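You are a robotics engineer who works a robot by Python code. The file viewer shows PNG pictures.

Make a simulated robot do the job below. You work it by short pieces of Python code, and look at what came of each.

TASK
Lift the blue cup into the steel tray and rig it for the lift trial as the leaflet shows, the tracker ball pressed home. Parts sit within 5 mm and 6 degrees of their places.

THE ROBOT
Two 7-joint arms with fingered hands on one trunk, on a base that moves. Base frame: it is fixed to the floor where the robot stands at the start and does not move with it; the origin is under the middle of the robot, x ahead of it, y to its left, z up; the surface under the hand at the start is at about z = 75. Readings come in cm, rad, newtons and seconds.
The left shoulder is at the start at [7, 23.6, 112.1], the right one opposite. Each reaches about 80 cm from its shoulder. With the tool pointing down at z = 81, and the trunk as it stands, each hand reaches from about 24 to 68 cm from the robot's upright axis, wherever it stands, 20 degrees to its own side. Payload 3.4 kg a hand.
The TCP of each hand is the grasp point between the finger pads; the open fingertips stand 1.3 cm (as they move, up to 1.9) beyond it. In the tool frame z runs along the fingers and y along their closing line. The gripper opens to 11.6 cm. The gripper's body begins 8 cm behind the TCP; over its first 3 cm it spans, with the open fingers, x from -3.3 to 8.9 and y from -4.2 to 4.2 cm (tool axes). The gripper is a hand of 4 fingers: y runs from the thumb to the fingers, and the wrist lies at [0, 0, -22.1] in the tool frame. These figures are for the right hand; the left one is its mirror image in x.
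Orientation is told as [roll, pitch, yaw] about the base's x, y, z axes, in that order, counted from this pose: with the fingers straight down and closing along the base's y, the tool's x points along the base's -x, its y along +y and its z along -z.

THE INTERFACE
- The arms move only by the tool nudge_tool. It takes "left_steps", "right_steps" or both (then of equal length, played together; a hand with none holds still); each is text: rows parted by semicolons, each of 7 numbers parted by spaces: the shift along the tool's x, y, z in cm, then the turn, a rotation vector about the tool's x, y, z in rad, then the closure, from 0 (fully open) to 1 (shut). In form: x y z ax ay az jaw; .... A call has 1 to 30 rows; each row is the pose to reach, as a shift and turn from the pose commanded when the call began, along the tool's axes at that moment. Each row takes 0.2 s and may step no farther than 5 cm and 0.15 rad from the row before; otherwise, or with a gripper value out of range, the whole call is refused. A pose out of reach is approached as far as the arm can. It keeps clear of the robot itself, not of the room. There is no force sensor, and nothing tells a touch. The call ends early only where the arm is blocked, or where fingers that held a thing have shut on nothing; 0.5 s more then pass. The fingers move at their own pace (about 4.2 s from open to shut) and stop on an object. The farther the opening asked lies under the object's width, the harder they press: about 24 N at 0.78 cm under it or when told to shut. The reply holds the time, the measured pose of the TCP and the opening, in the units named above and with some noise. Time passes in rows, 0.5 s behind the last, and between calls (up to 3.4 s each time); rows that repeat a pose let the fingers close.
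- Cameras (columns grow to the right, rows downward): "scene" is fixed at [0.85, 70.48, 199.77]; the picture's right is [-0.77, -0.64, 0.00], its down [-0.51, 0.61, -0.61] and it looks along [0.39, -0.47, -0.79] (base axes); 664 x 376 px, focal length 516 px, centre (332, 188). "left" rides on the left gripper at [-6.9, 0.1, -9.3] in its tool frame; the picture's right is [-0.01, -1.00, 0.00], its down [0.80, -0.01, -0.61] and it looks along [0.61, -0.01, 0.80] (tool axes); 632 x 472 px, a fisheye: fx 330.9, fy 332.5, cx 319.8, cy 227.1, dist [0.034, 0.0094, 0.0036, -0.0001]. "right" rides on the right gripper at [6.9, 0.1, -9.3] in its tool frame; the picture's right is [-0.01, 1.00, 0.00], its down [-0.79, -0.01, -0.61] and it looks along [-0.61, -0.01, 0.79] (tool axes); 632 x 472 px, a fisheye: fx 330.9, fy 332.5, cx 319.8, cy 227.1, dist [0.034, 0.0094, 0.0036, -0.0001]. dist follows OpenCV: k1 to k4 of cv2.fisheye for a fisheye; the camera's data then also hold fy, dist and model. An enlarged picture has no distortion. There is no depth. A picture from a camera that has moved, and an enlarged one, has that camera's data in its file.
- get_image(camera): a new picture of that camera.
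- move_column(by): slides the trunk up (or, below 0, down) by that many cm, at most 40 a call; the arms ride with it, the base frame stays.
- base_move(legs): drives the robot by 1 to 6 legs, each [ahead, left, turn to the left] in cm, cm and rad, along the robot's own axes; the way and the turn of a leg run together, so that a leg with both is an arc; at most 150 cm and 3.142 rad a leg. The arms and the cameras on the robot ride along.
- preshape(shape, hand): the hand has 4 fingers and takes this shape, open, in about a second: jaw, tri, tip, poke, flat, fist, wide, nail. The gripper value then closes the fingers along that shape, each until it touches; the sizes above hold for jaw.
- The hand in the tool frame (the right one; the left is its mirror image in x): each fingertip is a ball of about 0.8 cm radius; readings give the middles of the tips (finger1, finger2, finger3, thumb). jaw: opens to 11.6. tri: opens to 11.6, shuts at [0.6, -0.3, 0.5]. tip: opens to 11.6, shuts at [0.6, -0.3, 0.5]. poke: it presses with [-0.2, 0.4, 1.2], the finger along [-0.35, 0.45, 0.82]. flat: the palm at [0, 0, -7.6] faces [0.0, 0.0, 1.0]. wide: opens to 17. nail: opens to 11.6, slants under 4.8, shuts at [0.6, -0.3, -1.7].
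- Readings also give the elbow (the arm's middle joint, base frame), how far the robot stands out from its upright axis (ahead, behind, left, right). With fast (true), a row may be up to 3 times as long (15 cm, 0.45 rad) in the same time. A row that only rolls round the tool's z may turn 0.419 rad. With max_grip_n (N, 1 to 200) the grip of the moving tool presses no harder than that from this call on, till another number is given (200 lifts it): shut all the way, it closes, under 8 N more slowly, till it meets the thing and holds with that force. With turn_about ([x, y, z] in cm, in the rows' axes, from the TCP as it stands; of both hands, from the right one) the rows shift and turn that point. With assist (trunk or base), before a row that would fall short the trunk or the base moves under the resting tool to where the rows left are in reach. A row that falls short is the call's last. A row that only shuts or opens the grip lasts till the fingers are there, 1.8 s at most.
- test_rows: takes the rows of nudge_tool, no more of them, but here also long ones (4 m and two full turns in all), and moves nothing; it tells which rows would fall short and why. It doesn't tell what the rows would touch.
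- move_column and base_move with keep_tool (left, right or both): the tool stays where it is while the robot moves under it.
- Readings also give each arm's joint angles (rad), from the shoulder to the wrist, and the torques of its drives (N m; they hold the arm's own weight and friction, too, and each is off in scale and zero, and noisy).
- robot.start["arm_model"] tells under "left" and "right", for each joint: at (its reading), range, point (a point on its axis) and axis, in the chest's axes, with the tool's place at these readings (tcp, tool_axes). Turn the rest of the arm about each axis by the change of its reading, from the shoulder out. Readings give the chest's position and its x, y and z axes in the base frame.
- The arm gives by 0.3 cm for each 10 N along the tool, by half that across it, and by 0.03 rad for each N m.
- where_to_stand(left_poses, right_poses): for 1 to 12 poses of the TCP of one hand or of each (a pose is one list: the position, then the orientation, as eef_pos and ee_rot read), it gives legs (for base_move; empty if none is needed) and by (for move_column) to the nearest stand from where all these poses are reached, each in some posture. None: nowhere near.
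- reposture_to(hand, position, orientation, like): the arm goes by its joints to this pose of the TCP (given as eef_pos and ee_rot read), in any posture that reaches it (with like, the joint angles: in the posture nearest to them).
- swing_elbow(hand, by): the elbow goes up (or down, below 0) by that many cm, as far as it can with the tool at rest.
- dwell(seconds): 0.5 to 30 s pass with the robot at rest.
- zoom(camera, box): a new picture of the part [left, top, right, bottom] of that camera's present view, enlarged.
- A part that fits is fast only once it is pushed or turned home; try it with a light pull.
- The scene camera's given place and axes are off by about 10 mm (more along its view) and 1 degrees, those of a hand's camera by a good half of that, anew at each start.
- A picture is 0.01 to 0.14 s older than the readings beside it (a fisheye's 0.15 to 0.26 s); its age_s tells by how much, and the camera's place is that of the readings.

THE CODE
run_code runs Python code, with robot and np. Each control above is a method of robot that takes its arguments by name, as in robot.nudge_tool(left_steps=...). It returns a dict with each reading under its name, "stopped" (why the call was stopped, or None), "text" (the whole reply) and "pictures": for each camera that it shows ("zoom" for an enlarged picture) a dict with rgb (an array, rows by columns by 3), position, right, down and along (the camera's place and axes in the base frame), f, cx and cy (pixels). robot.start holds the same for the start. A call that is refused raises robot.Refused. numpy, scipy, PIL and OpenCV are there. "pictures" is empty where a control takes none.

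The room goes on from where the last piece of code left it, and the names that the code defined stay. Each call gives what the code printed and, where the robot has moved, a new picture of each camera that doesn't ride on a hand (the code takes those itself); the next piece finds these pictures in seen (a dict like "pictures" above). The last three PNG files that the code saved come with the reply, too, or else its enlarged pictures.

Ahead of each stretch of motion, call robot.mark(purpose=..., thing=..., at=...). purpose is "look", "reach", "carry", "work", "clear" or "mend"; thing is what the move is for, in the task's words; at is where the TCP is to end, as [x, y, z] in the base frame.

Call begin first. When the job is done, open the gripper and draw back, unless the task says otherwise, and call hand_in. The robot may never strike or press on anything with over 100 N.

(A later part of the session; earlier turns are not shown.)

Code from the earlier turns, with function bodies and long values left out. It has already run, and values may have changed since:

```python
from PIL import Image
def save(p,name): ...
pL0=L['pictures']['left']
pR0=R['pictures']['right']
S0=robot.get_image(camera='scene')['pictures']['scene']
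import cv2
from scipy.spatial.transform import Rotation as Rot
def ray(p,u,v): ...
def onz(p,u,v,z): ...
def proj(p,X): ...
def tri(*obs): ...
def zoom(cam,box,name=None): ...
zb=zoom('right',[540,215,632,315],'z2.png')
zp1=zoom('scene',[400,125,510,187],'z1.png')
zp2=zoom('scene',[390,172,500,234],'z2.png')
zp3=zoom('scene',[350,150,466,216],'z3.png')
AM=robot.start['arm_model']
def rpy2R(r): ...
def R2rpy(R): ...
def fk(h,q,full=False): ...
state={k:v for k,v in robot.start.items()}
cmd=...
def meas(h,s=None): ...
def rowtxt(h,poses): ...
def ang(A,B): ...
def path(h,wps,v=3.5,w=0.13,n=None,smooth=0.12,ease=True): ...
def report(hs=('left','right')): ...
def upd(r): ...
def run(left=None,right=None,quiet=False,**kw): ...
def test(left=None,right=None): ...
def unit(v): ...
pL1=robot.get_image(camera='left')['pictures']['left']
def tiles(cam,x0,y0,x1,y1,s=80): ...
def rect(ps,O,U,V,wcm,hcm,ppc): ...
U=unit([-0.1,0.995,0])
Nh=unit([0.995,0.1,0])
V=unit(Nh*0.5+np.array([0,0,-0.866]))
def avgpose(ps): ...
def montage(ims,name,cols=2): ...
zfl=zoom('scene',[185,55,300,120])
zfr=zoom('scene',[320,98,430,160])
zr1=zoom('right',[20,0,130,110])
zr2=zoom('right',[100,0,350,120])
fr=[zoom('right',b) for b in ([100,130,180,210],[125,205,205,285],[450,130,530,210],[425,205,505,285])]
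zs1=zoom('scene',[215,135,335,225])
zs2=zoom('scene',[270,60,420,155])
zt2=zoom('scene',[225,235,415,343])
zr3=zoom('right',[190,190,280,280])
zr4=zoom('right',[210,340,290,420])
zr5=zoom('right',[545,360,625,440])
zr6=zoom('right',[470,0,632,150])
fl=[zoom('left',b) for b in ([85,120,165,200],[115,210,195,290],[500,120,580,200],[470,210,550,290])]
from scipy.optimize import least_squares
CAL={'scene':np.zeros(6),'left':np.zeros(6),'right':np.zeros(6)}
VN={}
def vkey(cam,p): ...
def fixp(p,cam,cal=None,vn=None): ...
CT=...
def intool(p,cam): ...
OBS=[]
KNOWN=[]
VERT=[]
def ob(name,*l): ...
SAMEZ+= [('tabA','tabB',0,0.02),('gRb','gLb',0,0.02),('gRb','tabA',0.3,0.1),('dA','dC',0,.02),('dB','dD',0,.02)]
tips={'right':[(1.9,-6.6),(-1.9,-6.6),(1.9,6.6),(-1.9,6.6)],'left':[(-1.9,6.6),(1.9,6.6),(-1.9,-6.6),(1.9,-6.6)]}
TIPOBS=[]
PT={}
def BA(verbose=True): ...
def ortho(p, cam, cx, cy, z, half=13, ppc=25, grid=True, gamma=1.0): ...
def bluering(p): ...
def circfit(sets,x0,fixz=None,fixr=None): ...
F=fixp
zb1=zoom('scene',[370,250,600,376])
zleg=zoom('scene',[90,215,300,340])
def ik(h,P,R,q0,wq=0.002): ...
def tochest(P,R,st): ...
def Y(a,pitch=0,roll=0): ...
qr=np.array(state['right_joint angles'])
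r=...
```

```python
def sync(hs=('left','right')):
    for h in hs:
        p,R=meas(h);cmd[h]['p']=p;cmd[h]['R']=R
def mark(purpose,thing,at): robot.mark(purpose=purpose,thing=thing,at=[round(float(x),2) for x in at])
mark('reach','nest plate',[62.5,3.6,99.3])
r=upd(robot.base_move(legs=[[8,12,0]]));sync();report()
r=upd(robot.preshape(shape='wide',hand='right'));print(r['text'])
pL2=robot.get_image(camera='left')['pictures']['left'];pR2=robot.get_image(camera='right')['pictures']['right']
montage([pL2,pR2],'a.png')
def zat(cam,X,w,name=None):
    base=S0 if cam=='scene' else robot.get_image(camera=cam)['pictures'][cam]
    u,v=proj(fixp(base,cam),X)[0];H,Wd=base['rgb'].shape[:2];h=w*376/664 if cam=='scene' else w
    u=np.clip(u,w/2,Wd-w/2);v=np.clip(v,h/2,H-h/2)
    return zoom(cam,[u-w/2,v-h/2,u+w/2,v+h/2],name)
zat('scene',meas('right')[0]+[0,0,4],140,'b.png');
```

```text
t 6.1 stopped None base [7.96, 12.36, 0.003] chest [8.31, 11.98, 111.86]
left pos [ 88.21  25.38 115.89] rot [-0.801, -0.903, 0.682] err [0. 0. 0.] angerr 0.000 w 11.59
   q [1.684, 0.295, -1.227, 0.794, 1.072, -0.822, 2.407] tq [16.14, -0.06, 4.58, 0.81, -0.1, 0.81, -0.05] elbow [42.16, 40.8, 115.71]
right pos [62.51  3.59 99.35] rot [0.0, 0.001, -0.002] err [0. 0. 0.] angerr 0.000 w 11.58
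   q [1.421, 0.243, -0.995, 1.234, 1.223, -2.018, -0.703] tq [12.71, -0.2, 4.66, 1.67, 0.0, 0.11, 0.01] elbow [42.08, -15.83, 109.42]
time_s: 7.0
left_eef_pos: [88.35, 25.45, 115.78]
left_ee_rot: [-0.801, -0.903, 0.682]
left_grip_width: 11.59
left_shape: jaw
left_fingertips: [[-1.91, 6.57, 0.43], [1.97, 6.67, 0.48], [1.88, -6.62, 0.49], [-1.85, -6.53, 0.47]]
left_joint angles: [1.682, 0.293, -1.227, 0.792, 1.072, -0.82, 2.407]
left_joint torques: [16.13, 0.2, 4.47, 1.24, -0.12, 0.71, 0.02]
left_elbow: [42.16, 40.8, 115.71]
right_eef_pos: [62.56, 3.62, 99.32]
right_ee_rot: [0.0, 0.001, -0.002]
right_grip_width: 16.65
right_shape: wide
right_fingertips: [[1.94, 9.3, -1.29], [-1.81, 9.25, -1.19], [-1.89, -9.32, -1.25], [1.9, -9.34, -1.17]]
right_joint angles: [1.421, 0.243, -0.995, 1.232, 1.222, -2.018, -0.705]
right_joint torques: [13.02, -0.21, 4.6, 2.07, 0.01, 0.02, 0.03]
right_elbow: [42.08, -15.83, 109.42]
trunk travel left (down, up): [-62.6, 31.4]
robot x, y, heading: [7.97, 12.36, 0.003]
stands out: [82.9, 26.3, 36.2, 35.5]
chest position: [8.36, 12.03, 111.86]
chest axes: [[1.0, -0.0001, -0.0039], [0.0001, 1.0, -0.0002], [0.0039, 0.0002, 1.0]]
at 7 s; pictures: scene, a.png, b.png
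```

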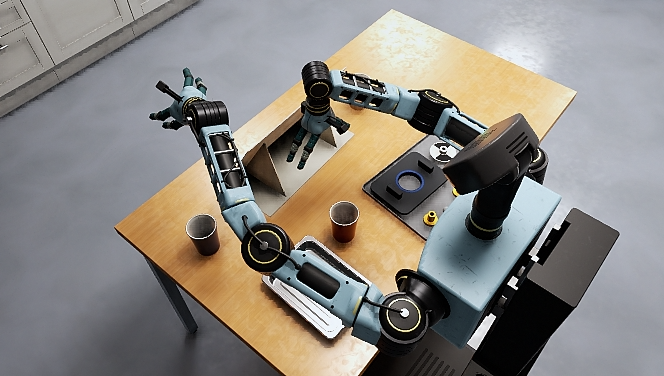

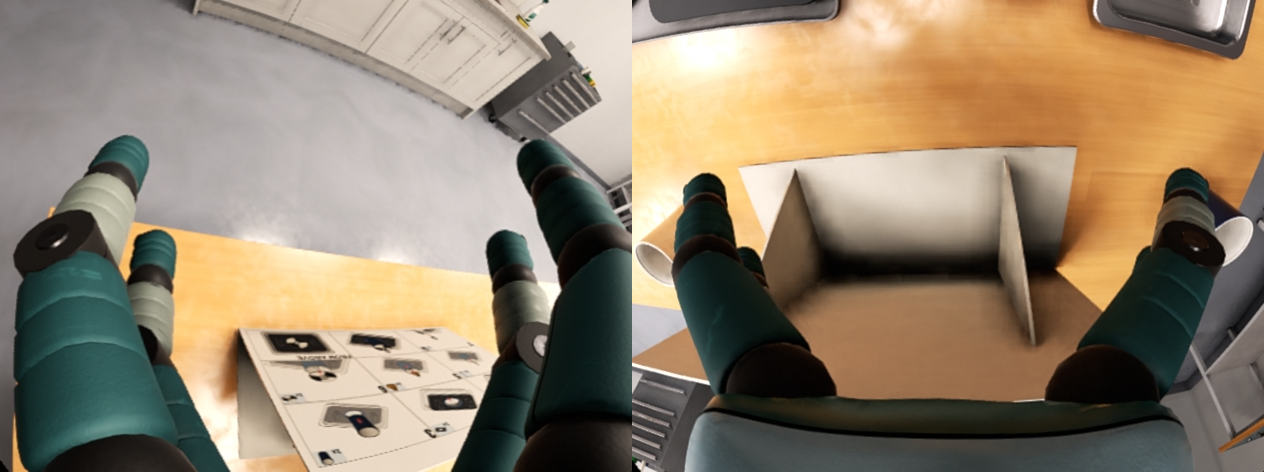

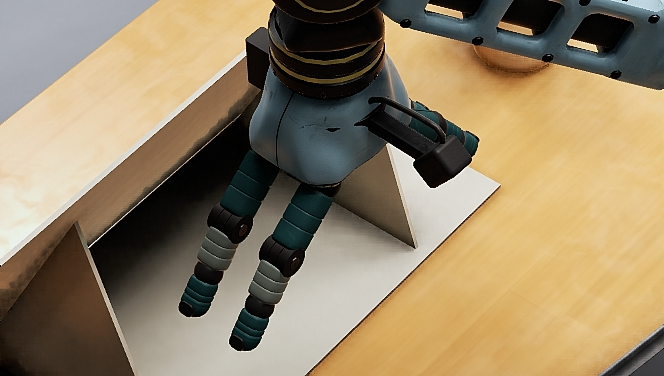

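```python
T2=tiles('left',230,315,520,472)
im=rect([F(p,'left') for p in T2],np.array([73.9,18.4,101.7])-U*47-V*2,U,unit(Nh*0.57+np.array([0,0,-0.82])),50,37,26);Image.fromarray(im).save('leaf.png')
def ontoolplane(p,cam,u,v,ax,val):
    o,d=ray(F(intool(p,cam),cam),u,v);return o+d*(val-o[ax])/d[ax]
print(ontoolplane(pR2,'right',563,241,0,3.0),ontoolplane(pR2,'right',556,188,0,1.9),ontoolplane(pR0,'right',529,227,0,3.0))
zq=[zoom('right',b) for b in ([100,135,180,215],[365,120,455,210],[365,305,445,385],[450,0,632,100])]
montage(zq,'a.png')
zs3=zoom('scene',[215,110,375,225]);zs4=zat('scene',meas('right')[0]+[0,0,4],140);zs5=zat('scene',meas('left')[0],110);zs6=zat('scene',[50,8.5,82],110)
montage([zs3,zs4,zs5,zs6],'b.png')
```

```text
[ 3.    5.94 -5.15] [ 1.9   9.26 -0.72] [ 3.    5.21 -4.61]
at 7 s; pictures: leaf.png, a.png, b.png
```

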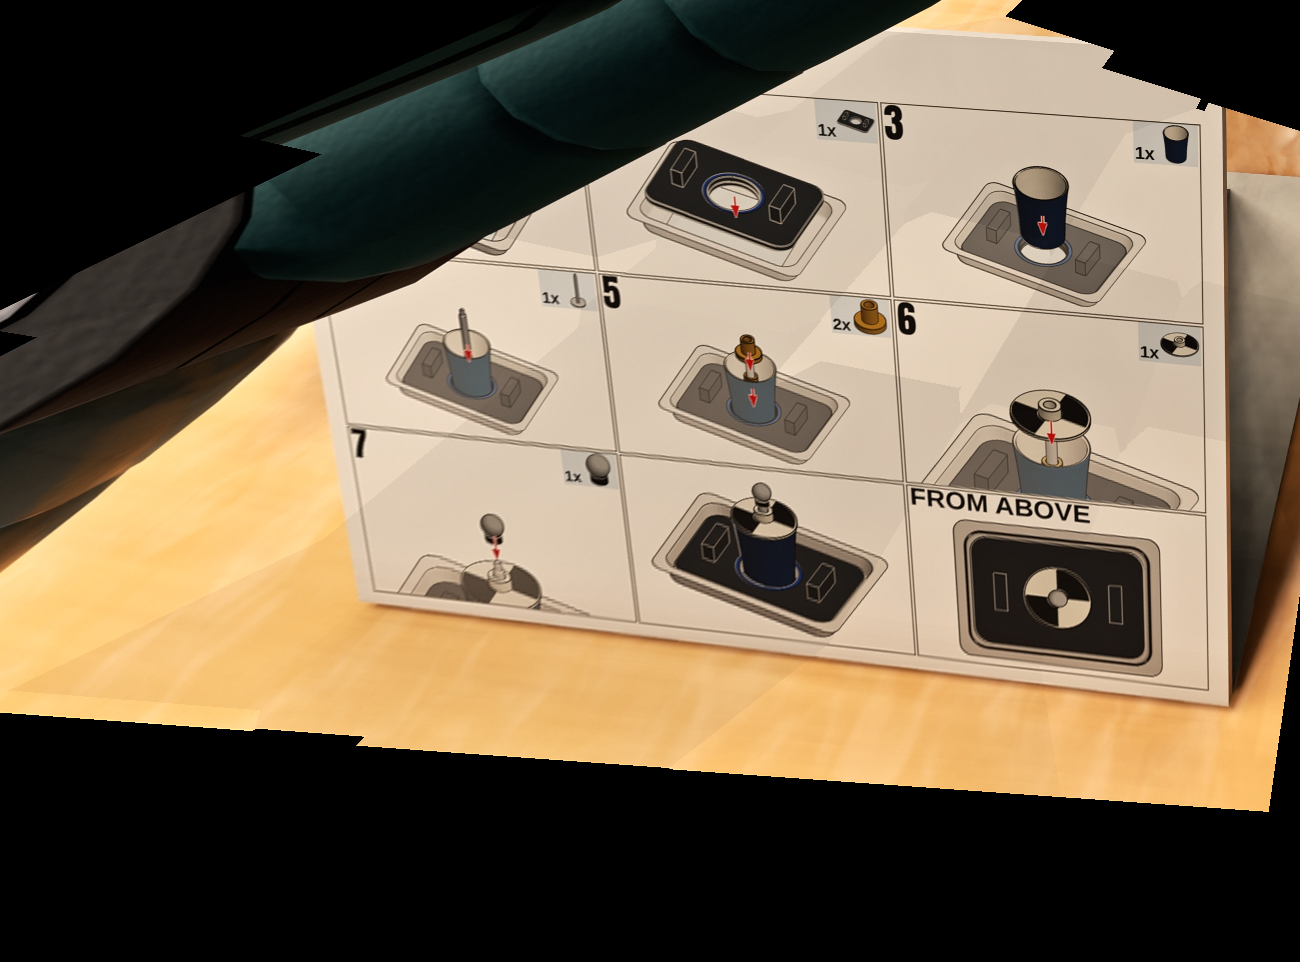

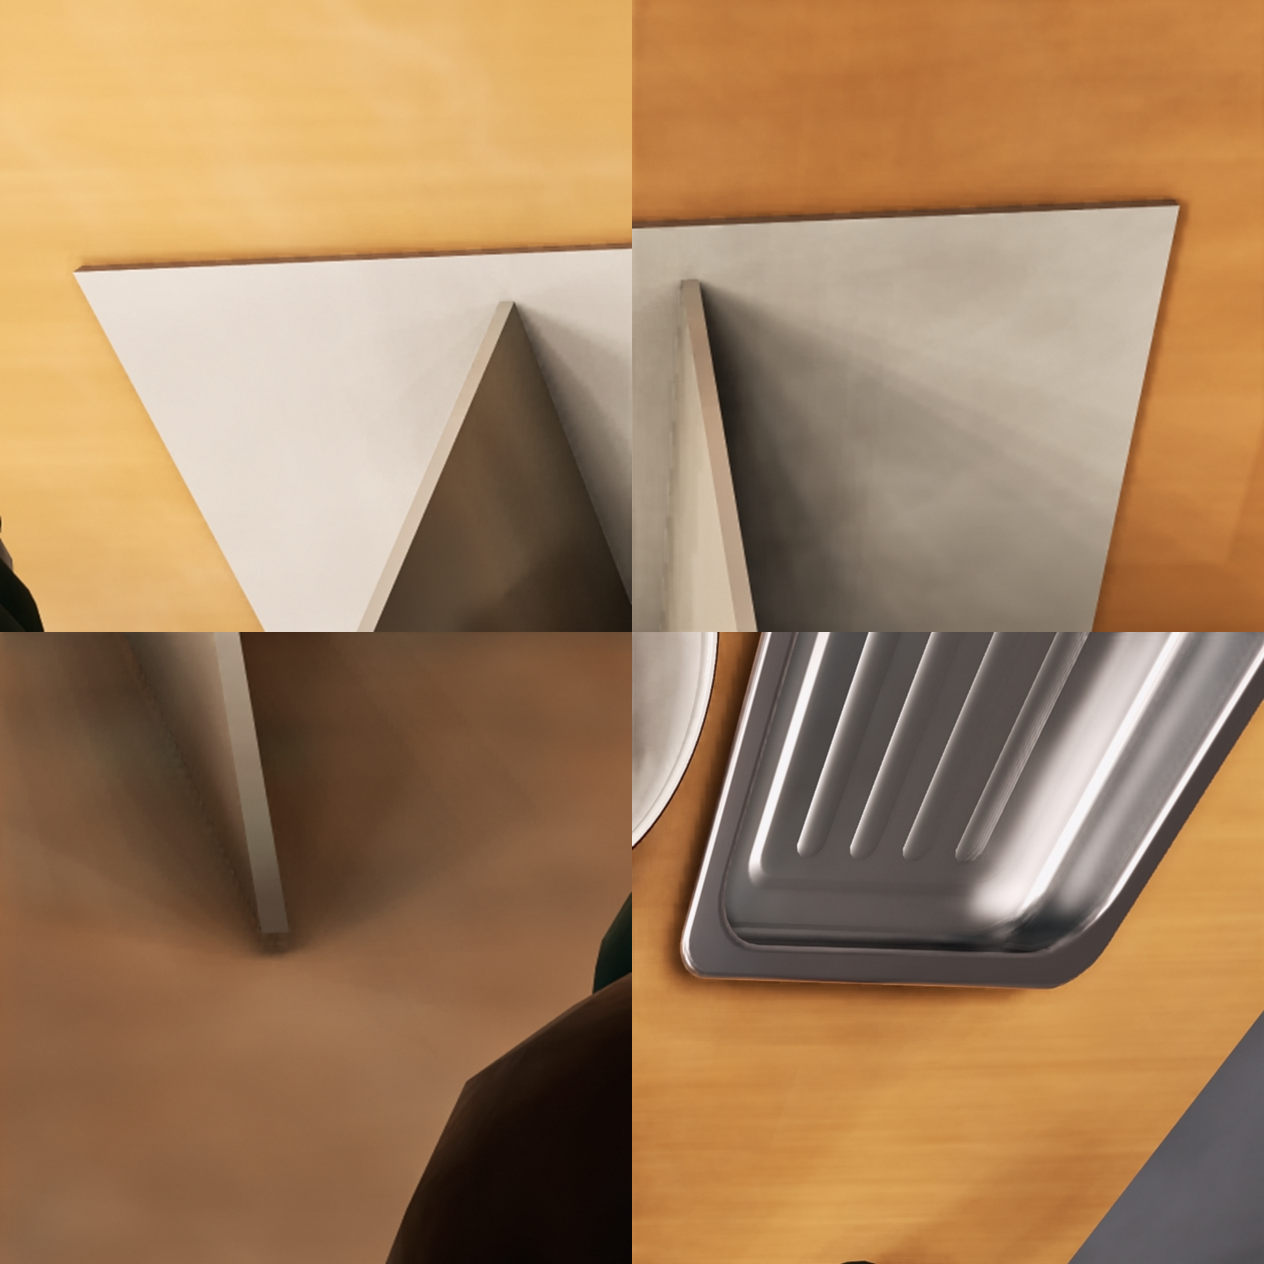

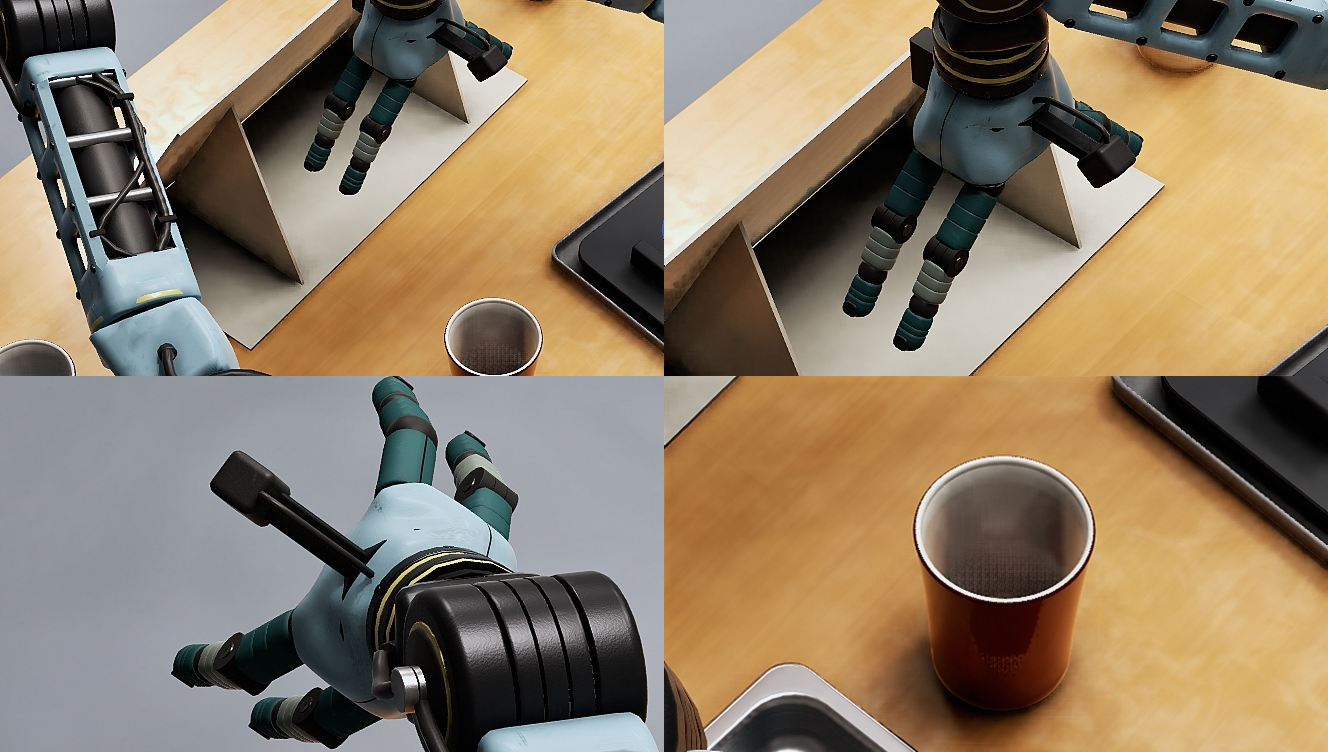

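```python
ob('b3',('right',zq[0],74,272,2),('right',zr3,93,196,2),('scene',zs3,527,79),('scene',zs4,500,184))
ob('gRb',('right',zq[0],506,302,3),('scene',zs4,416,247))
ob('gLb',('right',zq[1],58,280,3),('scene',zs3,303,283))
ob('b1',('right',zq[1],547,206,2),('scene',zs3,250,348),('scene',zs1,311,342))
ob('gLt',('right',zq[2],275,301,4),('scene',zs4,77,223,2),('scene',zs1,289,31,2))
SAMEZ+=[('b1','b3',0,.02),('b1','gLb',0,.03),('gLt','gRt',0,.03)]
P=np.array([88.28,25.42,115.83]);R=meas('left')[1]
for t,c in zip(tips['left'],[(196,289),(272,341),(396,24),(468,76)]): KNOWN.append(('scene',zs5,P+R@np.array([t[0],t[1],0.5]),c,4.))
P=np.array([62.53,3.6,99.33]);R=meas('right')[1]
for t,c in zip([(1.9,9.3),(-1.9,9.3)],[(246,334),(195,300)]): KNOWN.append(('scene',zs4,P+R@np.array([t[0],t[1],-1.23]),c,3.))
BA()
print(circfit([('scene',zp3,bluering(zp3)),('right',zr2,bluering(zr2))],[45,-19,77,4]))
montage([ortho(zt2,'scene',43,27,79.4,15,22),ortho(pL0,'left',43,27,79.4,15,22),ortho(zr6,'right',43,27,79.4,15,22),ortho(zq[3],'right',43,27,79.4,15,22)],'b.png')
qr=np.array(state['right_joint angles']);st=[8,12,0,112]
for P,yw in (([46.1,-10.7,79.3],-6),([46.1,-10.7,93],-6),([40,8,93],40),([36.1,26.8,90],88),([36.1,26.8,79.3],88)):
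    qr,e=ik('right',*tochest(P,Y(yw),st),qr);print(qr,round(e,2))
```

```text
scene [-0.81  0.2  -1.52] [-0.14 -0.04 -0.06] +- [0.43 0.41 0.24] [0.17 0.18 0.1 ]
left [-0.53 -0.02  1.61] [-0.68 -0.11  0.22] +- [0.04 0.09 0.11] [0.28 0.12 0.15]
right [ 0.16  0.31 -0.85] [ 0.05  0.09 -0.13] +- [0.05 0.09 0.12] [0.21 0.16 0.1 ]
tipoff [-0.01  0.12 -0.08] cost 26.756340990371612
b1 [69.63 18.14 75.41] +- [0.12 0.09 0.16] [0.3, 0.8, 0.5]
b3 [ 71.34 -23.79  75.41] +- [0.14 0.14 0.16] [0.3, 0.2, 0.2, 0.4]
ball [ 30.78 -15.96  77.08] +- [0.14 0.33 0.41] [0.0, 0.1]
btl [ 73.78  18.44 101.54] +- [0.13 0.11 0.14] [0.1, 0.1]
dA [ 40.26 -34.69  76.42] +- [0.13 0.21 0.28] [0.1, 0.2]
dB [ 44.66 -31.11  76.46] +- [0.12 0.2  0.28] [0.1, 0.1]
dC [ 48.24 -35.61  76.42] +- [0.14 0.22 0.28] [0.1, 0.1]
dD [ 43.85 -39.1   76.46] +- [0.13 0.24 0.28] [0.3, 0.5]
gLb [71.    9.83 75.42] +- [0.12 0.09 0.16] [0.5, 1.0, 0.7, 0.7]
gLt [76.81 10.07 95.85] +- [0.13 0.07 0.14] [0.3, 0.5, 0.4]
gRb [ 72.04 -15.38  75.42] +- [0.14 0.12 0.16] [0.2, 0.5, 0.3, 0.4, 0.1]
gRt [ 77.81 -15.07  95.85] +- [0.22 0.11 0.14] [0.6, 1.6]
hub [ 44.27 -34.79  78.22] +- [0.12 0.25 0.31] [0.3, 0.4]
tabA [101.87  49.68  75.13] +- [0.26 0.24 0.19] [1.7, 1.3, 0.4]
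tabB [104.49 -90.16  75.13] +- [0.48 0.61 0.19] [0.7, 0.4]
w1 [ 32.96 -10.93  78.8 ] +- [0.13 0.3  0.39] [0.4, 0.8]
[ 0.26  0.07 -1.05 -0.06  0.01 -0.91  0.02 -1.22  0.7  -0.81  0.65 -0.72 -0.23  0.04 -0.9   1.89 -0.48 -0.09  0.12  0.36 -1.02 -0.53 -0.48  1.07
  0.01  0.61 -0.24  0.4   0.38 -0.77 -0.93 -0.78 -0.52  0.24  0.62  0.97  0.7  -0.54 -0.41  1.27 -0.91 -1.67  0.33  0.86]
(array([ 45.32, -17.96,  77.17,   4.24]), np.float64(0.01476182440031224))
[ 0.85  1.08 -1.14  2.14  1.19 -1.56 -0.48] 0.0
[ 1.1   1.07 -0.96  2.2   1.51 -1.86 -0.41] 0.0
[ 1.33  0.46 -1.27  2.17  1.51 -1.85 -0.59] 0.0
[ 1.39 -0.22 -1.46  1.62  1.4  -1.73 -1.29] 0.0
[ 1.24 -0.2  -1.67  1.56  1.25 -1.54 -1.33] 0.0
at 7 s; pictures: b.png
```

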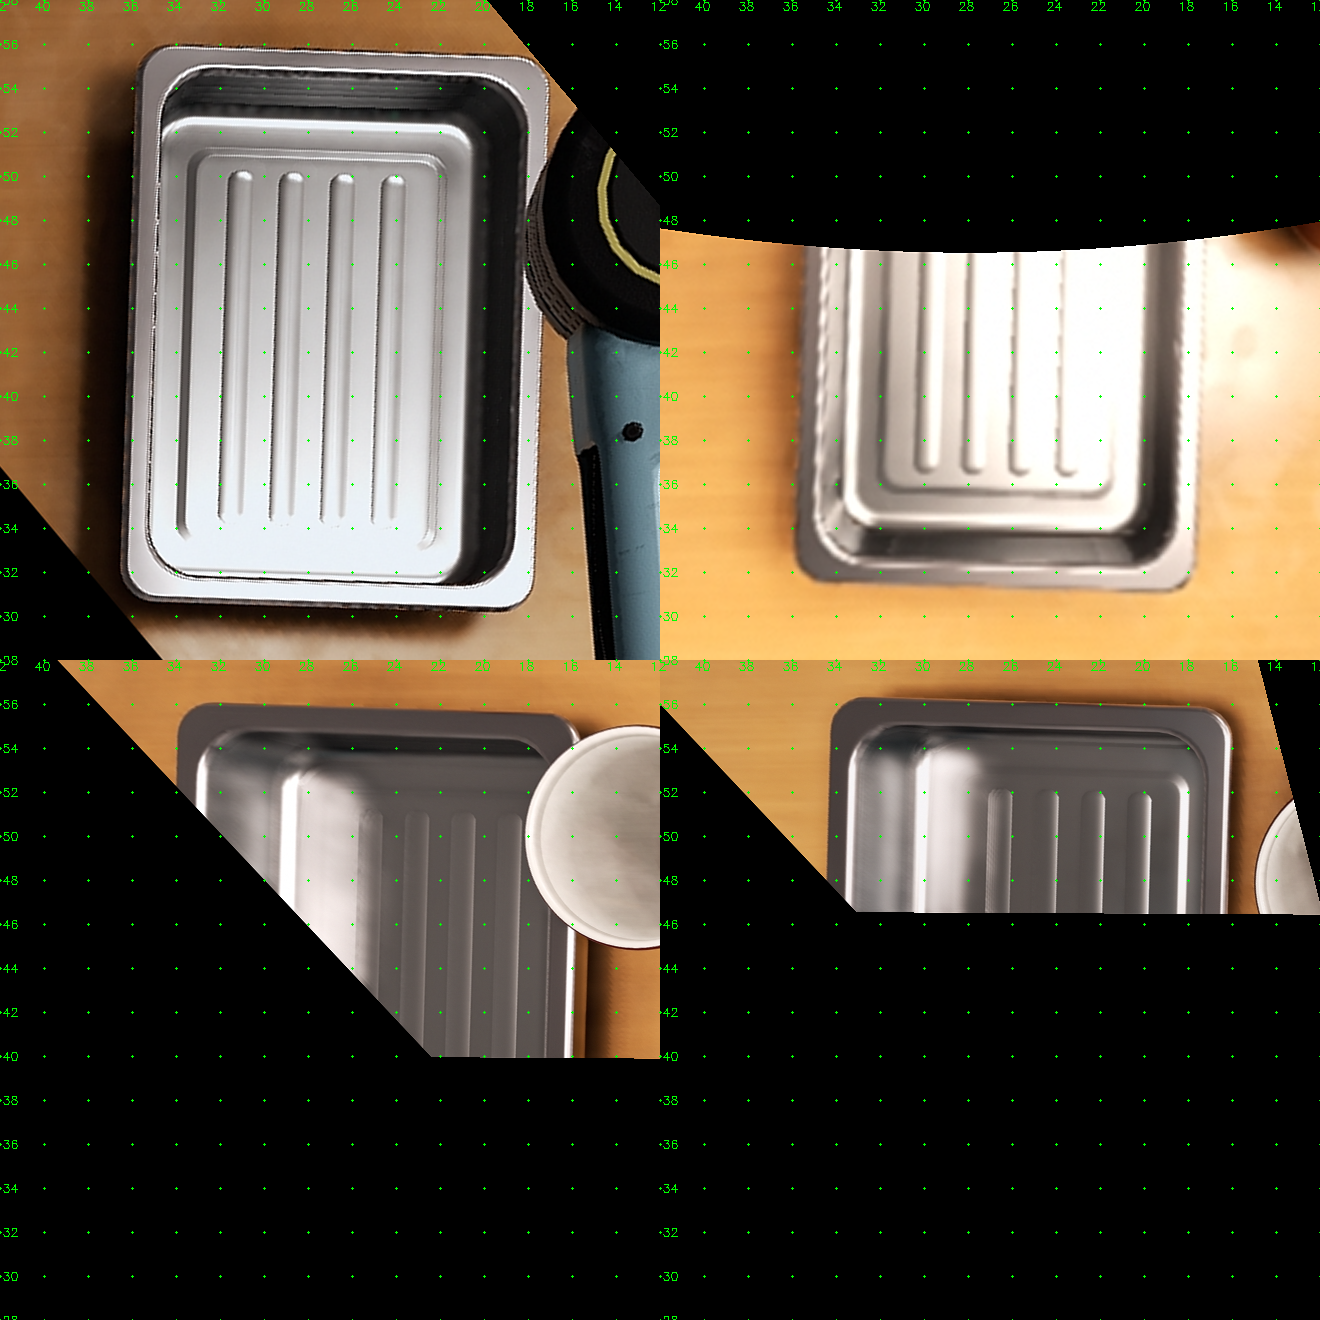

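```python
cmd['right']['p']=np.array([62.53,3.6,99.33]);cmd['left']['p']=np.array([88.28,25.42,115.83])
Hd=np.array([45.32,-17.96,0])+7.2*np.array([np.sin(np.radians(6.2)),np.cos(np.radians(6.2)),0])
mark('reach','nest plate',Hd+[0,0,84.5])
upd(robot.preshape(shape='jaw',hand='right'))
pr=path('right',[(Hd+[2,2,91],Y(-6.2),0.5),(Hd+[0,0,84.5],None,0.62)],n=15,smooth=.3)
pl=path('left',[([60,53,99],Y(45),0)],n=15)
t=test(left=pl,right=pr)
if 'every row' in t['text']:
    run(left=pl,right=pr);print(state['right_fingertips'])
    pL3=robot.get_image(camera='left')['pictures']['left'];pR3=robot.get_image(camera='right')['pictures']['right']
    montage([pL3,pR3],'a.png')
```

```text
every row is in reach
left fingertips at the last pose, as now bent (base frame): [[56.6, 59.0, 98.4], [53.9, 56.3, 98.4], [63.3, 47.0, 98.4], [66.0, 49.7, 98.4]]
right fingertips at the last pose, as now bent (base frame): [[44.8, -4.0, 84.1], [48.5, -4.4, 84.1], [47.1, -17.7, 84.2], [43.3, -17.3, 84.2]]
t 12.1 stopped None base [7.96, 12.36, 0.003] chest [8.27, 12.0, 112.03]
left pos [59.72 53.05 98.75] rot [0.002, 0.001, 0.787] err [-0.28  0.05 -0.25] angerr 0.003 w 11.59
   q [1.548, 1.061, -1.251, 1.349, 1.491, -1.861, 2.634] tq [11.5, 0.21, 5.91, 0.43, 0.03, 0.0, 0.01] elbow [30.85, 58.22, 112.56]
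right pos [ 45.95 -10.77  84.63] rot [-0.005, -0.001, -0.107] err [-0.15  0.03  0.13] angerr 0.005 w 4.3
   q [1.194, 1.155, -1.346, 2.211, 1.374, -1.566, -0.424] tq [7.92, 1.98, 5.39, 1.15, 0.13, -0.08, 0.02] elbow [27.78, -35.49, 107.43]
[[1.92, 3.02, 0.5], [-1.83, 3.0, 0.47], [-1.84, -2.9, 0.53], [1.86, -2.99, 0.49]]
at 12 s; pictures: scene, a.png
```

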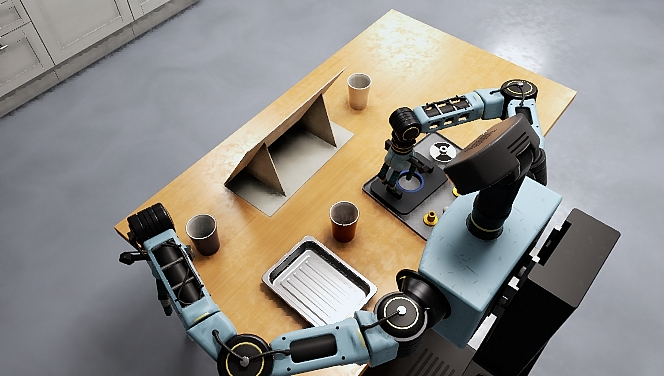

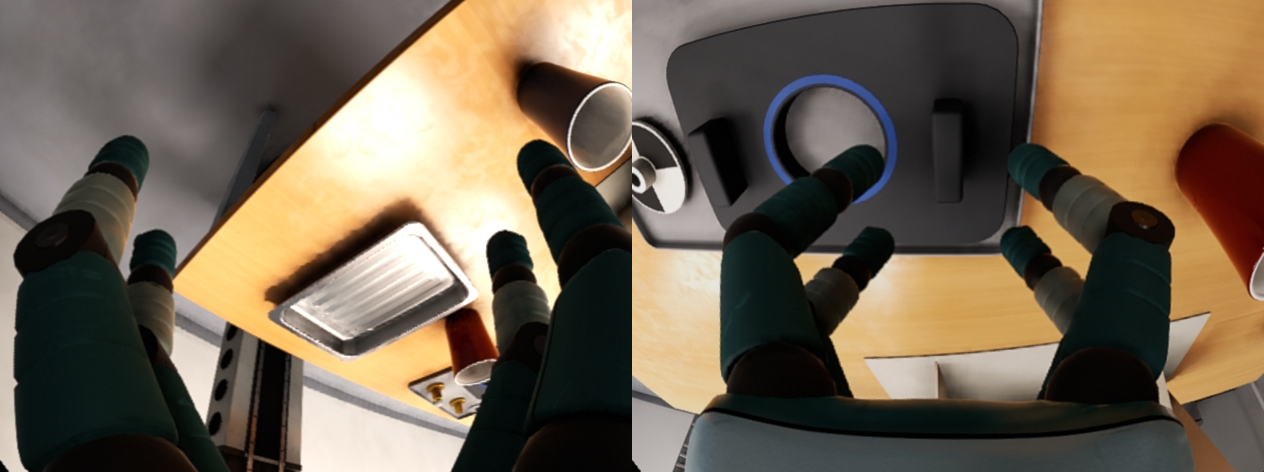

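```python
zh=zoom('right',[255,85,375,215]);zd=zoom('right',[0,110,100,220]);zb3=zoom('right',[222,320,322,400]);zb1_=zoom('right',[535,280,615,360])
montage([zh,zd,zb3,zb1_],'a.png')
zl1=zoom('left',[505,50,632,180]);zl2=zoom('left',[410,350,490,430]);zl3=zoom('left',[255,200,490,380]);zt3=zoom('scene',[225,232,415,343])
montage([zl1,zl2,ortho(zl3,'left',43,27,78.5,15,21),ortho(zt3,'scene',43,27,78.5,15,21)],'b.png')
montage([ortho(zh,'right',46,-10.8,79.7,4,60,gamma=.6),ortho(zr2,'right',46,-10.8,79.7,4,60,gamma=.6),ortho(zp3,'scene',46,-10.8,79.7,4,60,gamma=.6)],'c.png',3)
```

```text
at 12 s; pictures: a.png, b.png, c.png
```

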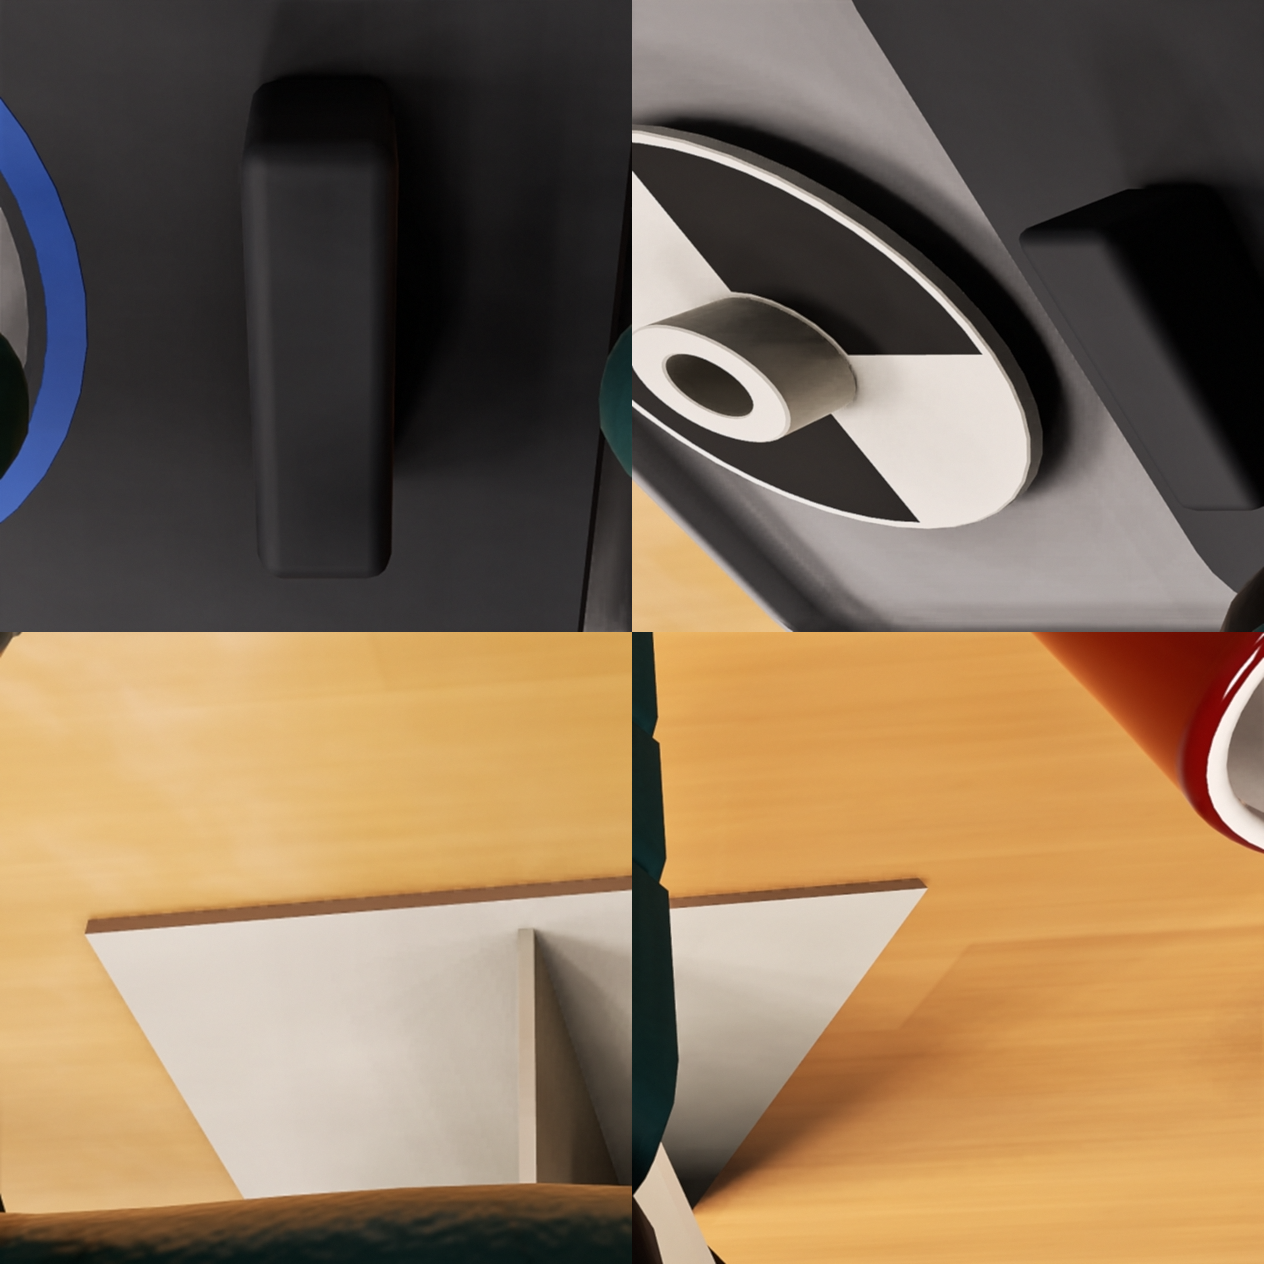

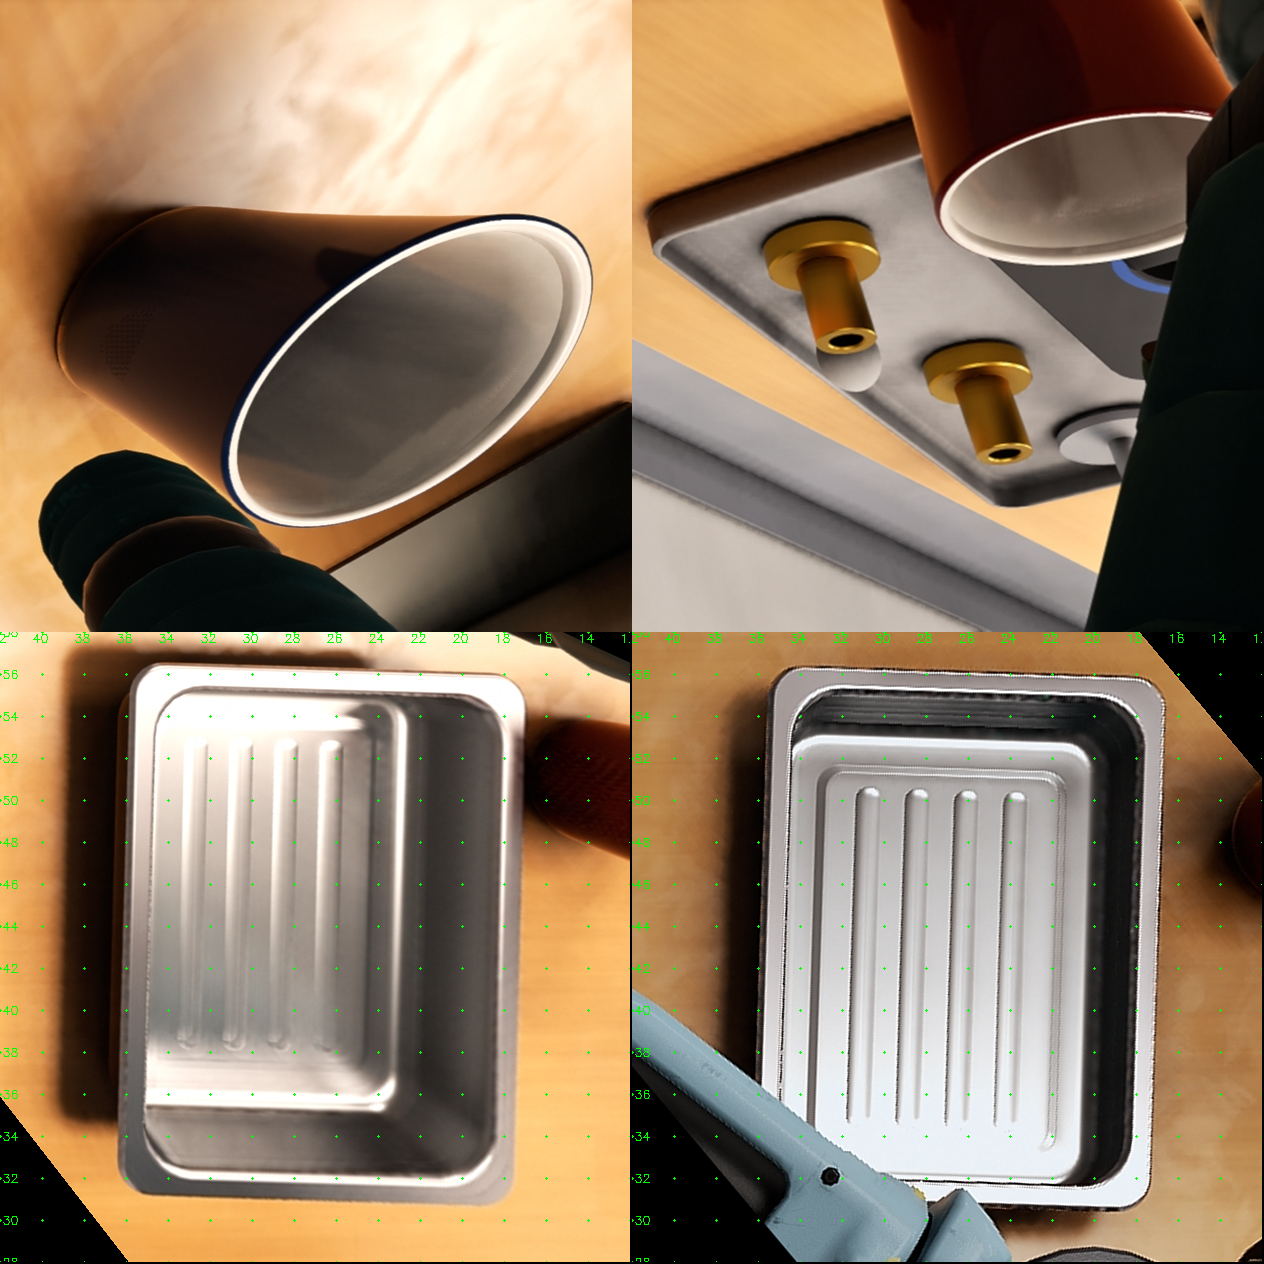

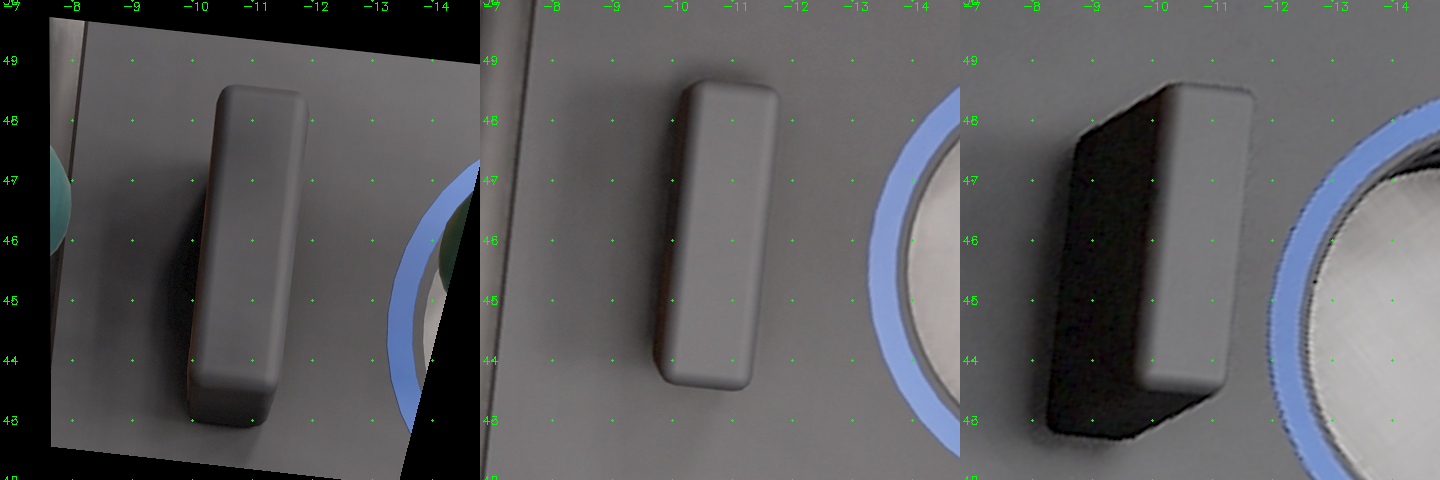

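```python
ob('b3',('right',zb3,85,302,2));ob('gRb',('right',zb3,526,297,3));ob('b1',('right',zb1_,296,255,2))
ob('dB',('right',zd,351,354,2));ob('dC',('right',zd,289,522,2));ob('hub',('right',zd,77,385,2))
ob('w1',('left',zl2,215,340,2));ob('w2',('left',zl2,372,453,2),('scene',zp2,431,85));ob('ball',('left',zl2,217,359,3))
BA(False);print(CAL,{k:PT[k] for k in('w1','w2','ball','hub','tabA')})
def toolpt(p,cam,u,v,zworld):
    """point in tool frame from a hand picture, given its world height"""
    P,R=meas(cam);o,d=ray(F(intool(p,cam),cam),u,v);t=(zworld-(P+R@o)[2])/(R@d)[2];return o+d*t
a=toolpt(zh,'right',318,148,79.65);b=toolpt(zh,'right',325,577,79.65);print(a,b)
c=(a+b)/2;off=meas('right')[1]@c;off[2]=0;print(off)
tg=cmd['right']['p']+off+[0,0,78.8-84.62]
mark('reach','nest plate',tg)
run(right=path('right',[(tg,None,None)],v=1.8),quiet=True)
def grip(h,g,n=1,**kw):
    c=cmd[h];return run(**{h:[(c['p'],c['R'],g)]*n},**kw)
grip('right',1.0,2);print(state['right_fingertips'])
if 1.0<state['right_grip_width']<1.8:
    mark('carry','nest plate',tg+[0,0,3.5])
    run(right=path('right',[(tg+[0,0,3.5],None,None)],v=1.0));print(state['right_fingertips'])
pR4=robot.get_image(camera='right')['pictures']['right'];zs=zat('scene',[45,-17,81],130)
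montage([pR4,zs],'a.png')
```

```text
{'scene': array([-0.67,  0.39, -1.49, -0.  , -0.  , -0.  ]), 'left': array([-0.54, -0.01,  1.61, -0.01, -0.  ,  0.  ]), 'right': array([ 0.15,  0.29, -0.85, -0.  ,  0.  , -0.  ])} {'w1': array([ 33.01, -10.98,  78.76]), 'w2': array([ 31.9 , -25.19,  78.73]), 'ball': array([ 30.77, -15.74,  77.42]), 'hub': array([ 44.32, -35.05,  77.94]), 'tabA': array([101.87,  49.74,  75.14])}
[ 2.43 -0.    4.98] [-2.65  0.02  4.98]
[ 0.12 -0.03  0.  ]
t 15.5 stopped None base [7.97, 12.36, 0.003] chest [8.28, 11.99, 112.03]
right pos [ 45.92 -10.93  78.73] rot [-0.003, -0.001, -0.107] err [-0.29 -0.1   0.05] angerr 0.003 w 1.19
   q [1.084, 1.127, -1.414, 2.143, 1.236, -1.445, -0.443] tq [7.45, 2.65, 5.59, 2.05, 0.07, -0.01, -0.02] elbow [27.99, -34.98, 105.88]
[[1.85, 1.36, 0.56], [-1.91, 1.17, 0.53], [-1.87, -1.32, 0.46], [1.9, -1.36, 0.37]]
t 16.9 stopped None base [7.96, 12.36, 0.003] chest [8.29, 11.99, 112.03]
right pos [ 46.19 -10.95  82.22] rot [0.0, 0.0, -0.105] err [-0.02 -0.12  0.04] angerr 0.003 w 1.19
   q [1.134, 1.15, -1.358, 2.185, 1.316, -1.517, -0.442] tq [8.48, 2.23, 6.24, 1.31, 0.05, -0.21, -0.04] elbow [27.89, -35.71, 106.59]
[[1.93, 1.13, 0.46], [-1.91, 1.17, 0.53], [-1.87, -1.32, 0.46], [1.9, -1.36, 0.37]]
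at 17 s; pictures: scene, a.png
```

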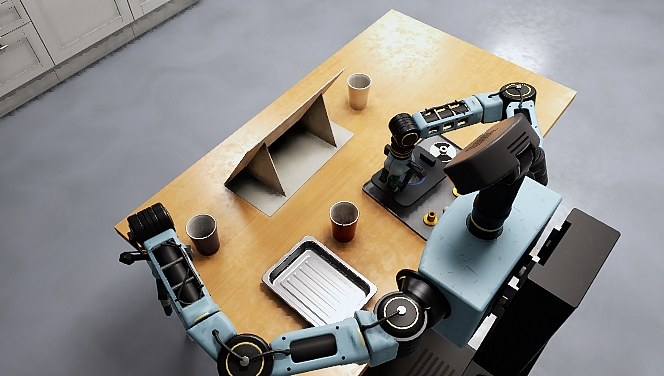

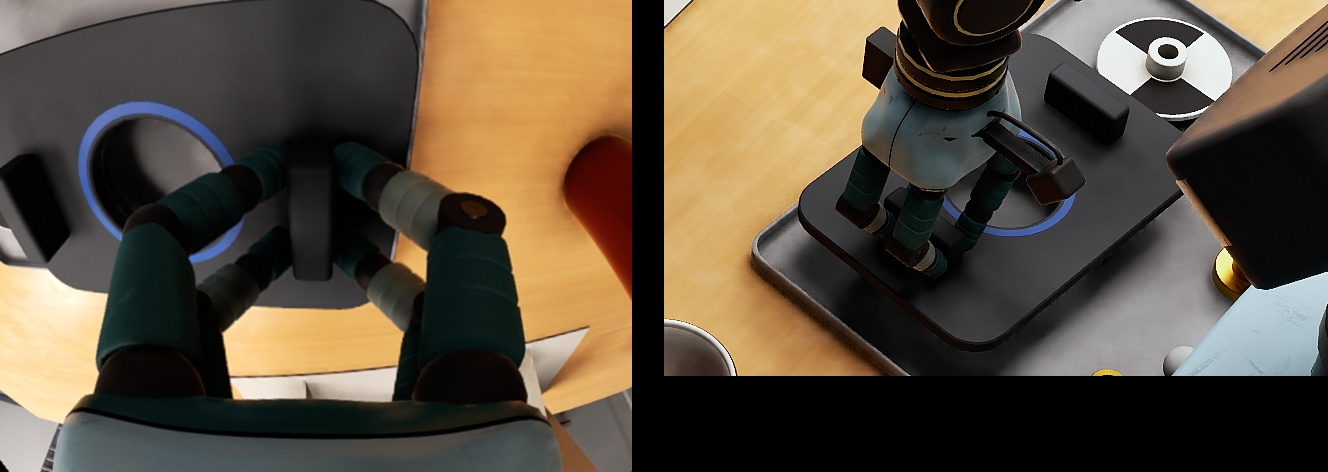

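```python
def bluehull(p):
    im=p['rgb'].astype(int);m=((im[...,2]-im[...,0]>30)&(im[...,2]-im[...,1]>28)).astype(np.uint8)
    m=cv2.morphologyEx(m,cv2.MORPH_OPEN,np.ones((3,3),np.uint8))
    pts=np.argwhere(m)[:,::-1].astype(np.int32);return cv2.convexHull(pts)[:,0].astype(float)
def circ3(sets,c0,r,fr=False):
    rs=[ray(p,u,v) for p,uv in sets for u,v in uv];O=np.array([r_[0] for r_ in rs]);D=np.array([r_[1] for r_ in rs])
    def res(x):
        n=unit([x[3],x[4],1]);X=O+D*(((x[:3]-O)@n)/(D@n))[:,None];return np.linalg.norm(X-x[:3],axis=1)-(x[5] if fr else r)
    s=least_squares(res,np.r_[c0,0,0,r],loss='soft_l1',f_scale=0.02);return s.x,np.std(s.fun)
zg=zoom('right',[60,80,260,280])
x,e=circ3([(F(zg,'right'),bluehull(zg))],[45.3,-18,80.5],4.23);print(x[:3],np.degrees(x[3:5]),e)
x,e=circ3([(F(zg,'right'),bluehull(zg)),(F(zs,'scene'),bluehull(zs))],[45.3,-18,80.5],4.23);print(x[:3],np.degrees(x[3:5]),e)
xt,e=circ3([(F(intool(zg,'right'),'right'),bluehull(zg))],[0,-7.2,1.6],4.23);print('tool',xt[:3],np.degrees(xt[3:5]),e)
def rrect(a,b,r,n=12):
    pts=[]
    for k,(sx,sy) in enumerate([(1,1),(-1,1),(-1,-1),(1,-1)]):
        for t in np.linspace(k*np.pi/2,(k+1)*np.pi/2,n): pts.append([sx*(a-r)+r*np.cos(t),sy*(b-r)+r*np.sin(t),0])
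    pts=np.array(pts+[pts[0]]);s=np.r_[0,np.cumsum(np.linalg.norm(np.diff(pts,axis=0),axis=1))]
    ss=np.linspace(0,s[-1],160);return np.array([np.interp(ss,s,pts[:,i]) for i in range(3)]).T
def circ(r,n=48): t=np.linspace(0,2*np.pi,n,endpoint=False);return np.c_[r*np.cos(t),r*np.sin(t),0*t]
def Rz(d): return Rot.from_euler('z',d,degrees=True).as_matrix()
def over(p,cam,*Xs,gamma=1):
    im=(255*(p['rgb']/255.)**gamma).astype(np.uint8).copy();cols=[(255,0,0),(0,255,0),(255,0,255),(0,255,255)]
    for k,X in enumerate(Xs):
        for u,v in proj(F(p,cam),X):
            if abs(u)<5e3 and abs(v)<5e3: cv2.circle(im,(int(round(u)),int(round(v))),1,cols[k%4],-1)
    return im
TC=np.array([43.55,26.35,78.65]);tyaw=-1.7
rim=rrect(12.55,9.35,1.5)@Rz(tyaw).T+TC
montage([over(zt2,'scene',rim),over(pL0,'left',rim),over(zl3,'left',rim),over(zq[3],'right',rim)],'a.png')
n=unit([x[3],x[4],1]);ex=unit(Rz(83.8)[:,0]-n*(Rz(83.8)[:,0]@n));Rp=np.c_[ex,np.cross(n,ex),n]
pla=rrect(10.75,7.5,2.2)@Rp.T+x[:3]
montage([over(pR4,'right',pla,gamma=.6),over(zs,'scene',pla,gamma=.6)],'b.png')
```

```text
[ 45.42 -18.1   80.58] [-0.72 -1.68] 0.005958007837603716
[ 45.41 -18.11  80.56] [-1.08 -1.52] 0.07466268978813953
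tool [ 0.14 -7.13  1.63] [-0.2   1.66] 0.005958009990817772
at 17 s; pictures: a.png, b.png
```

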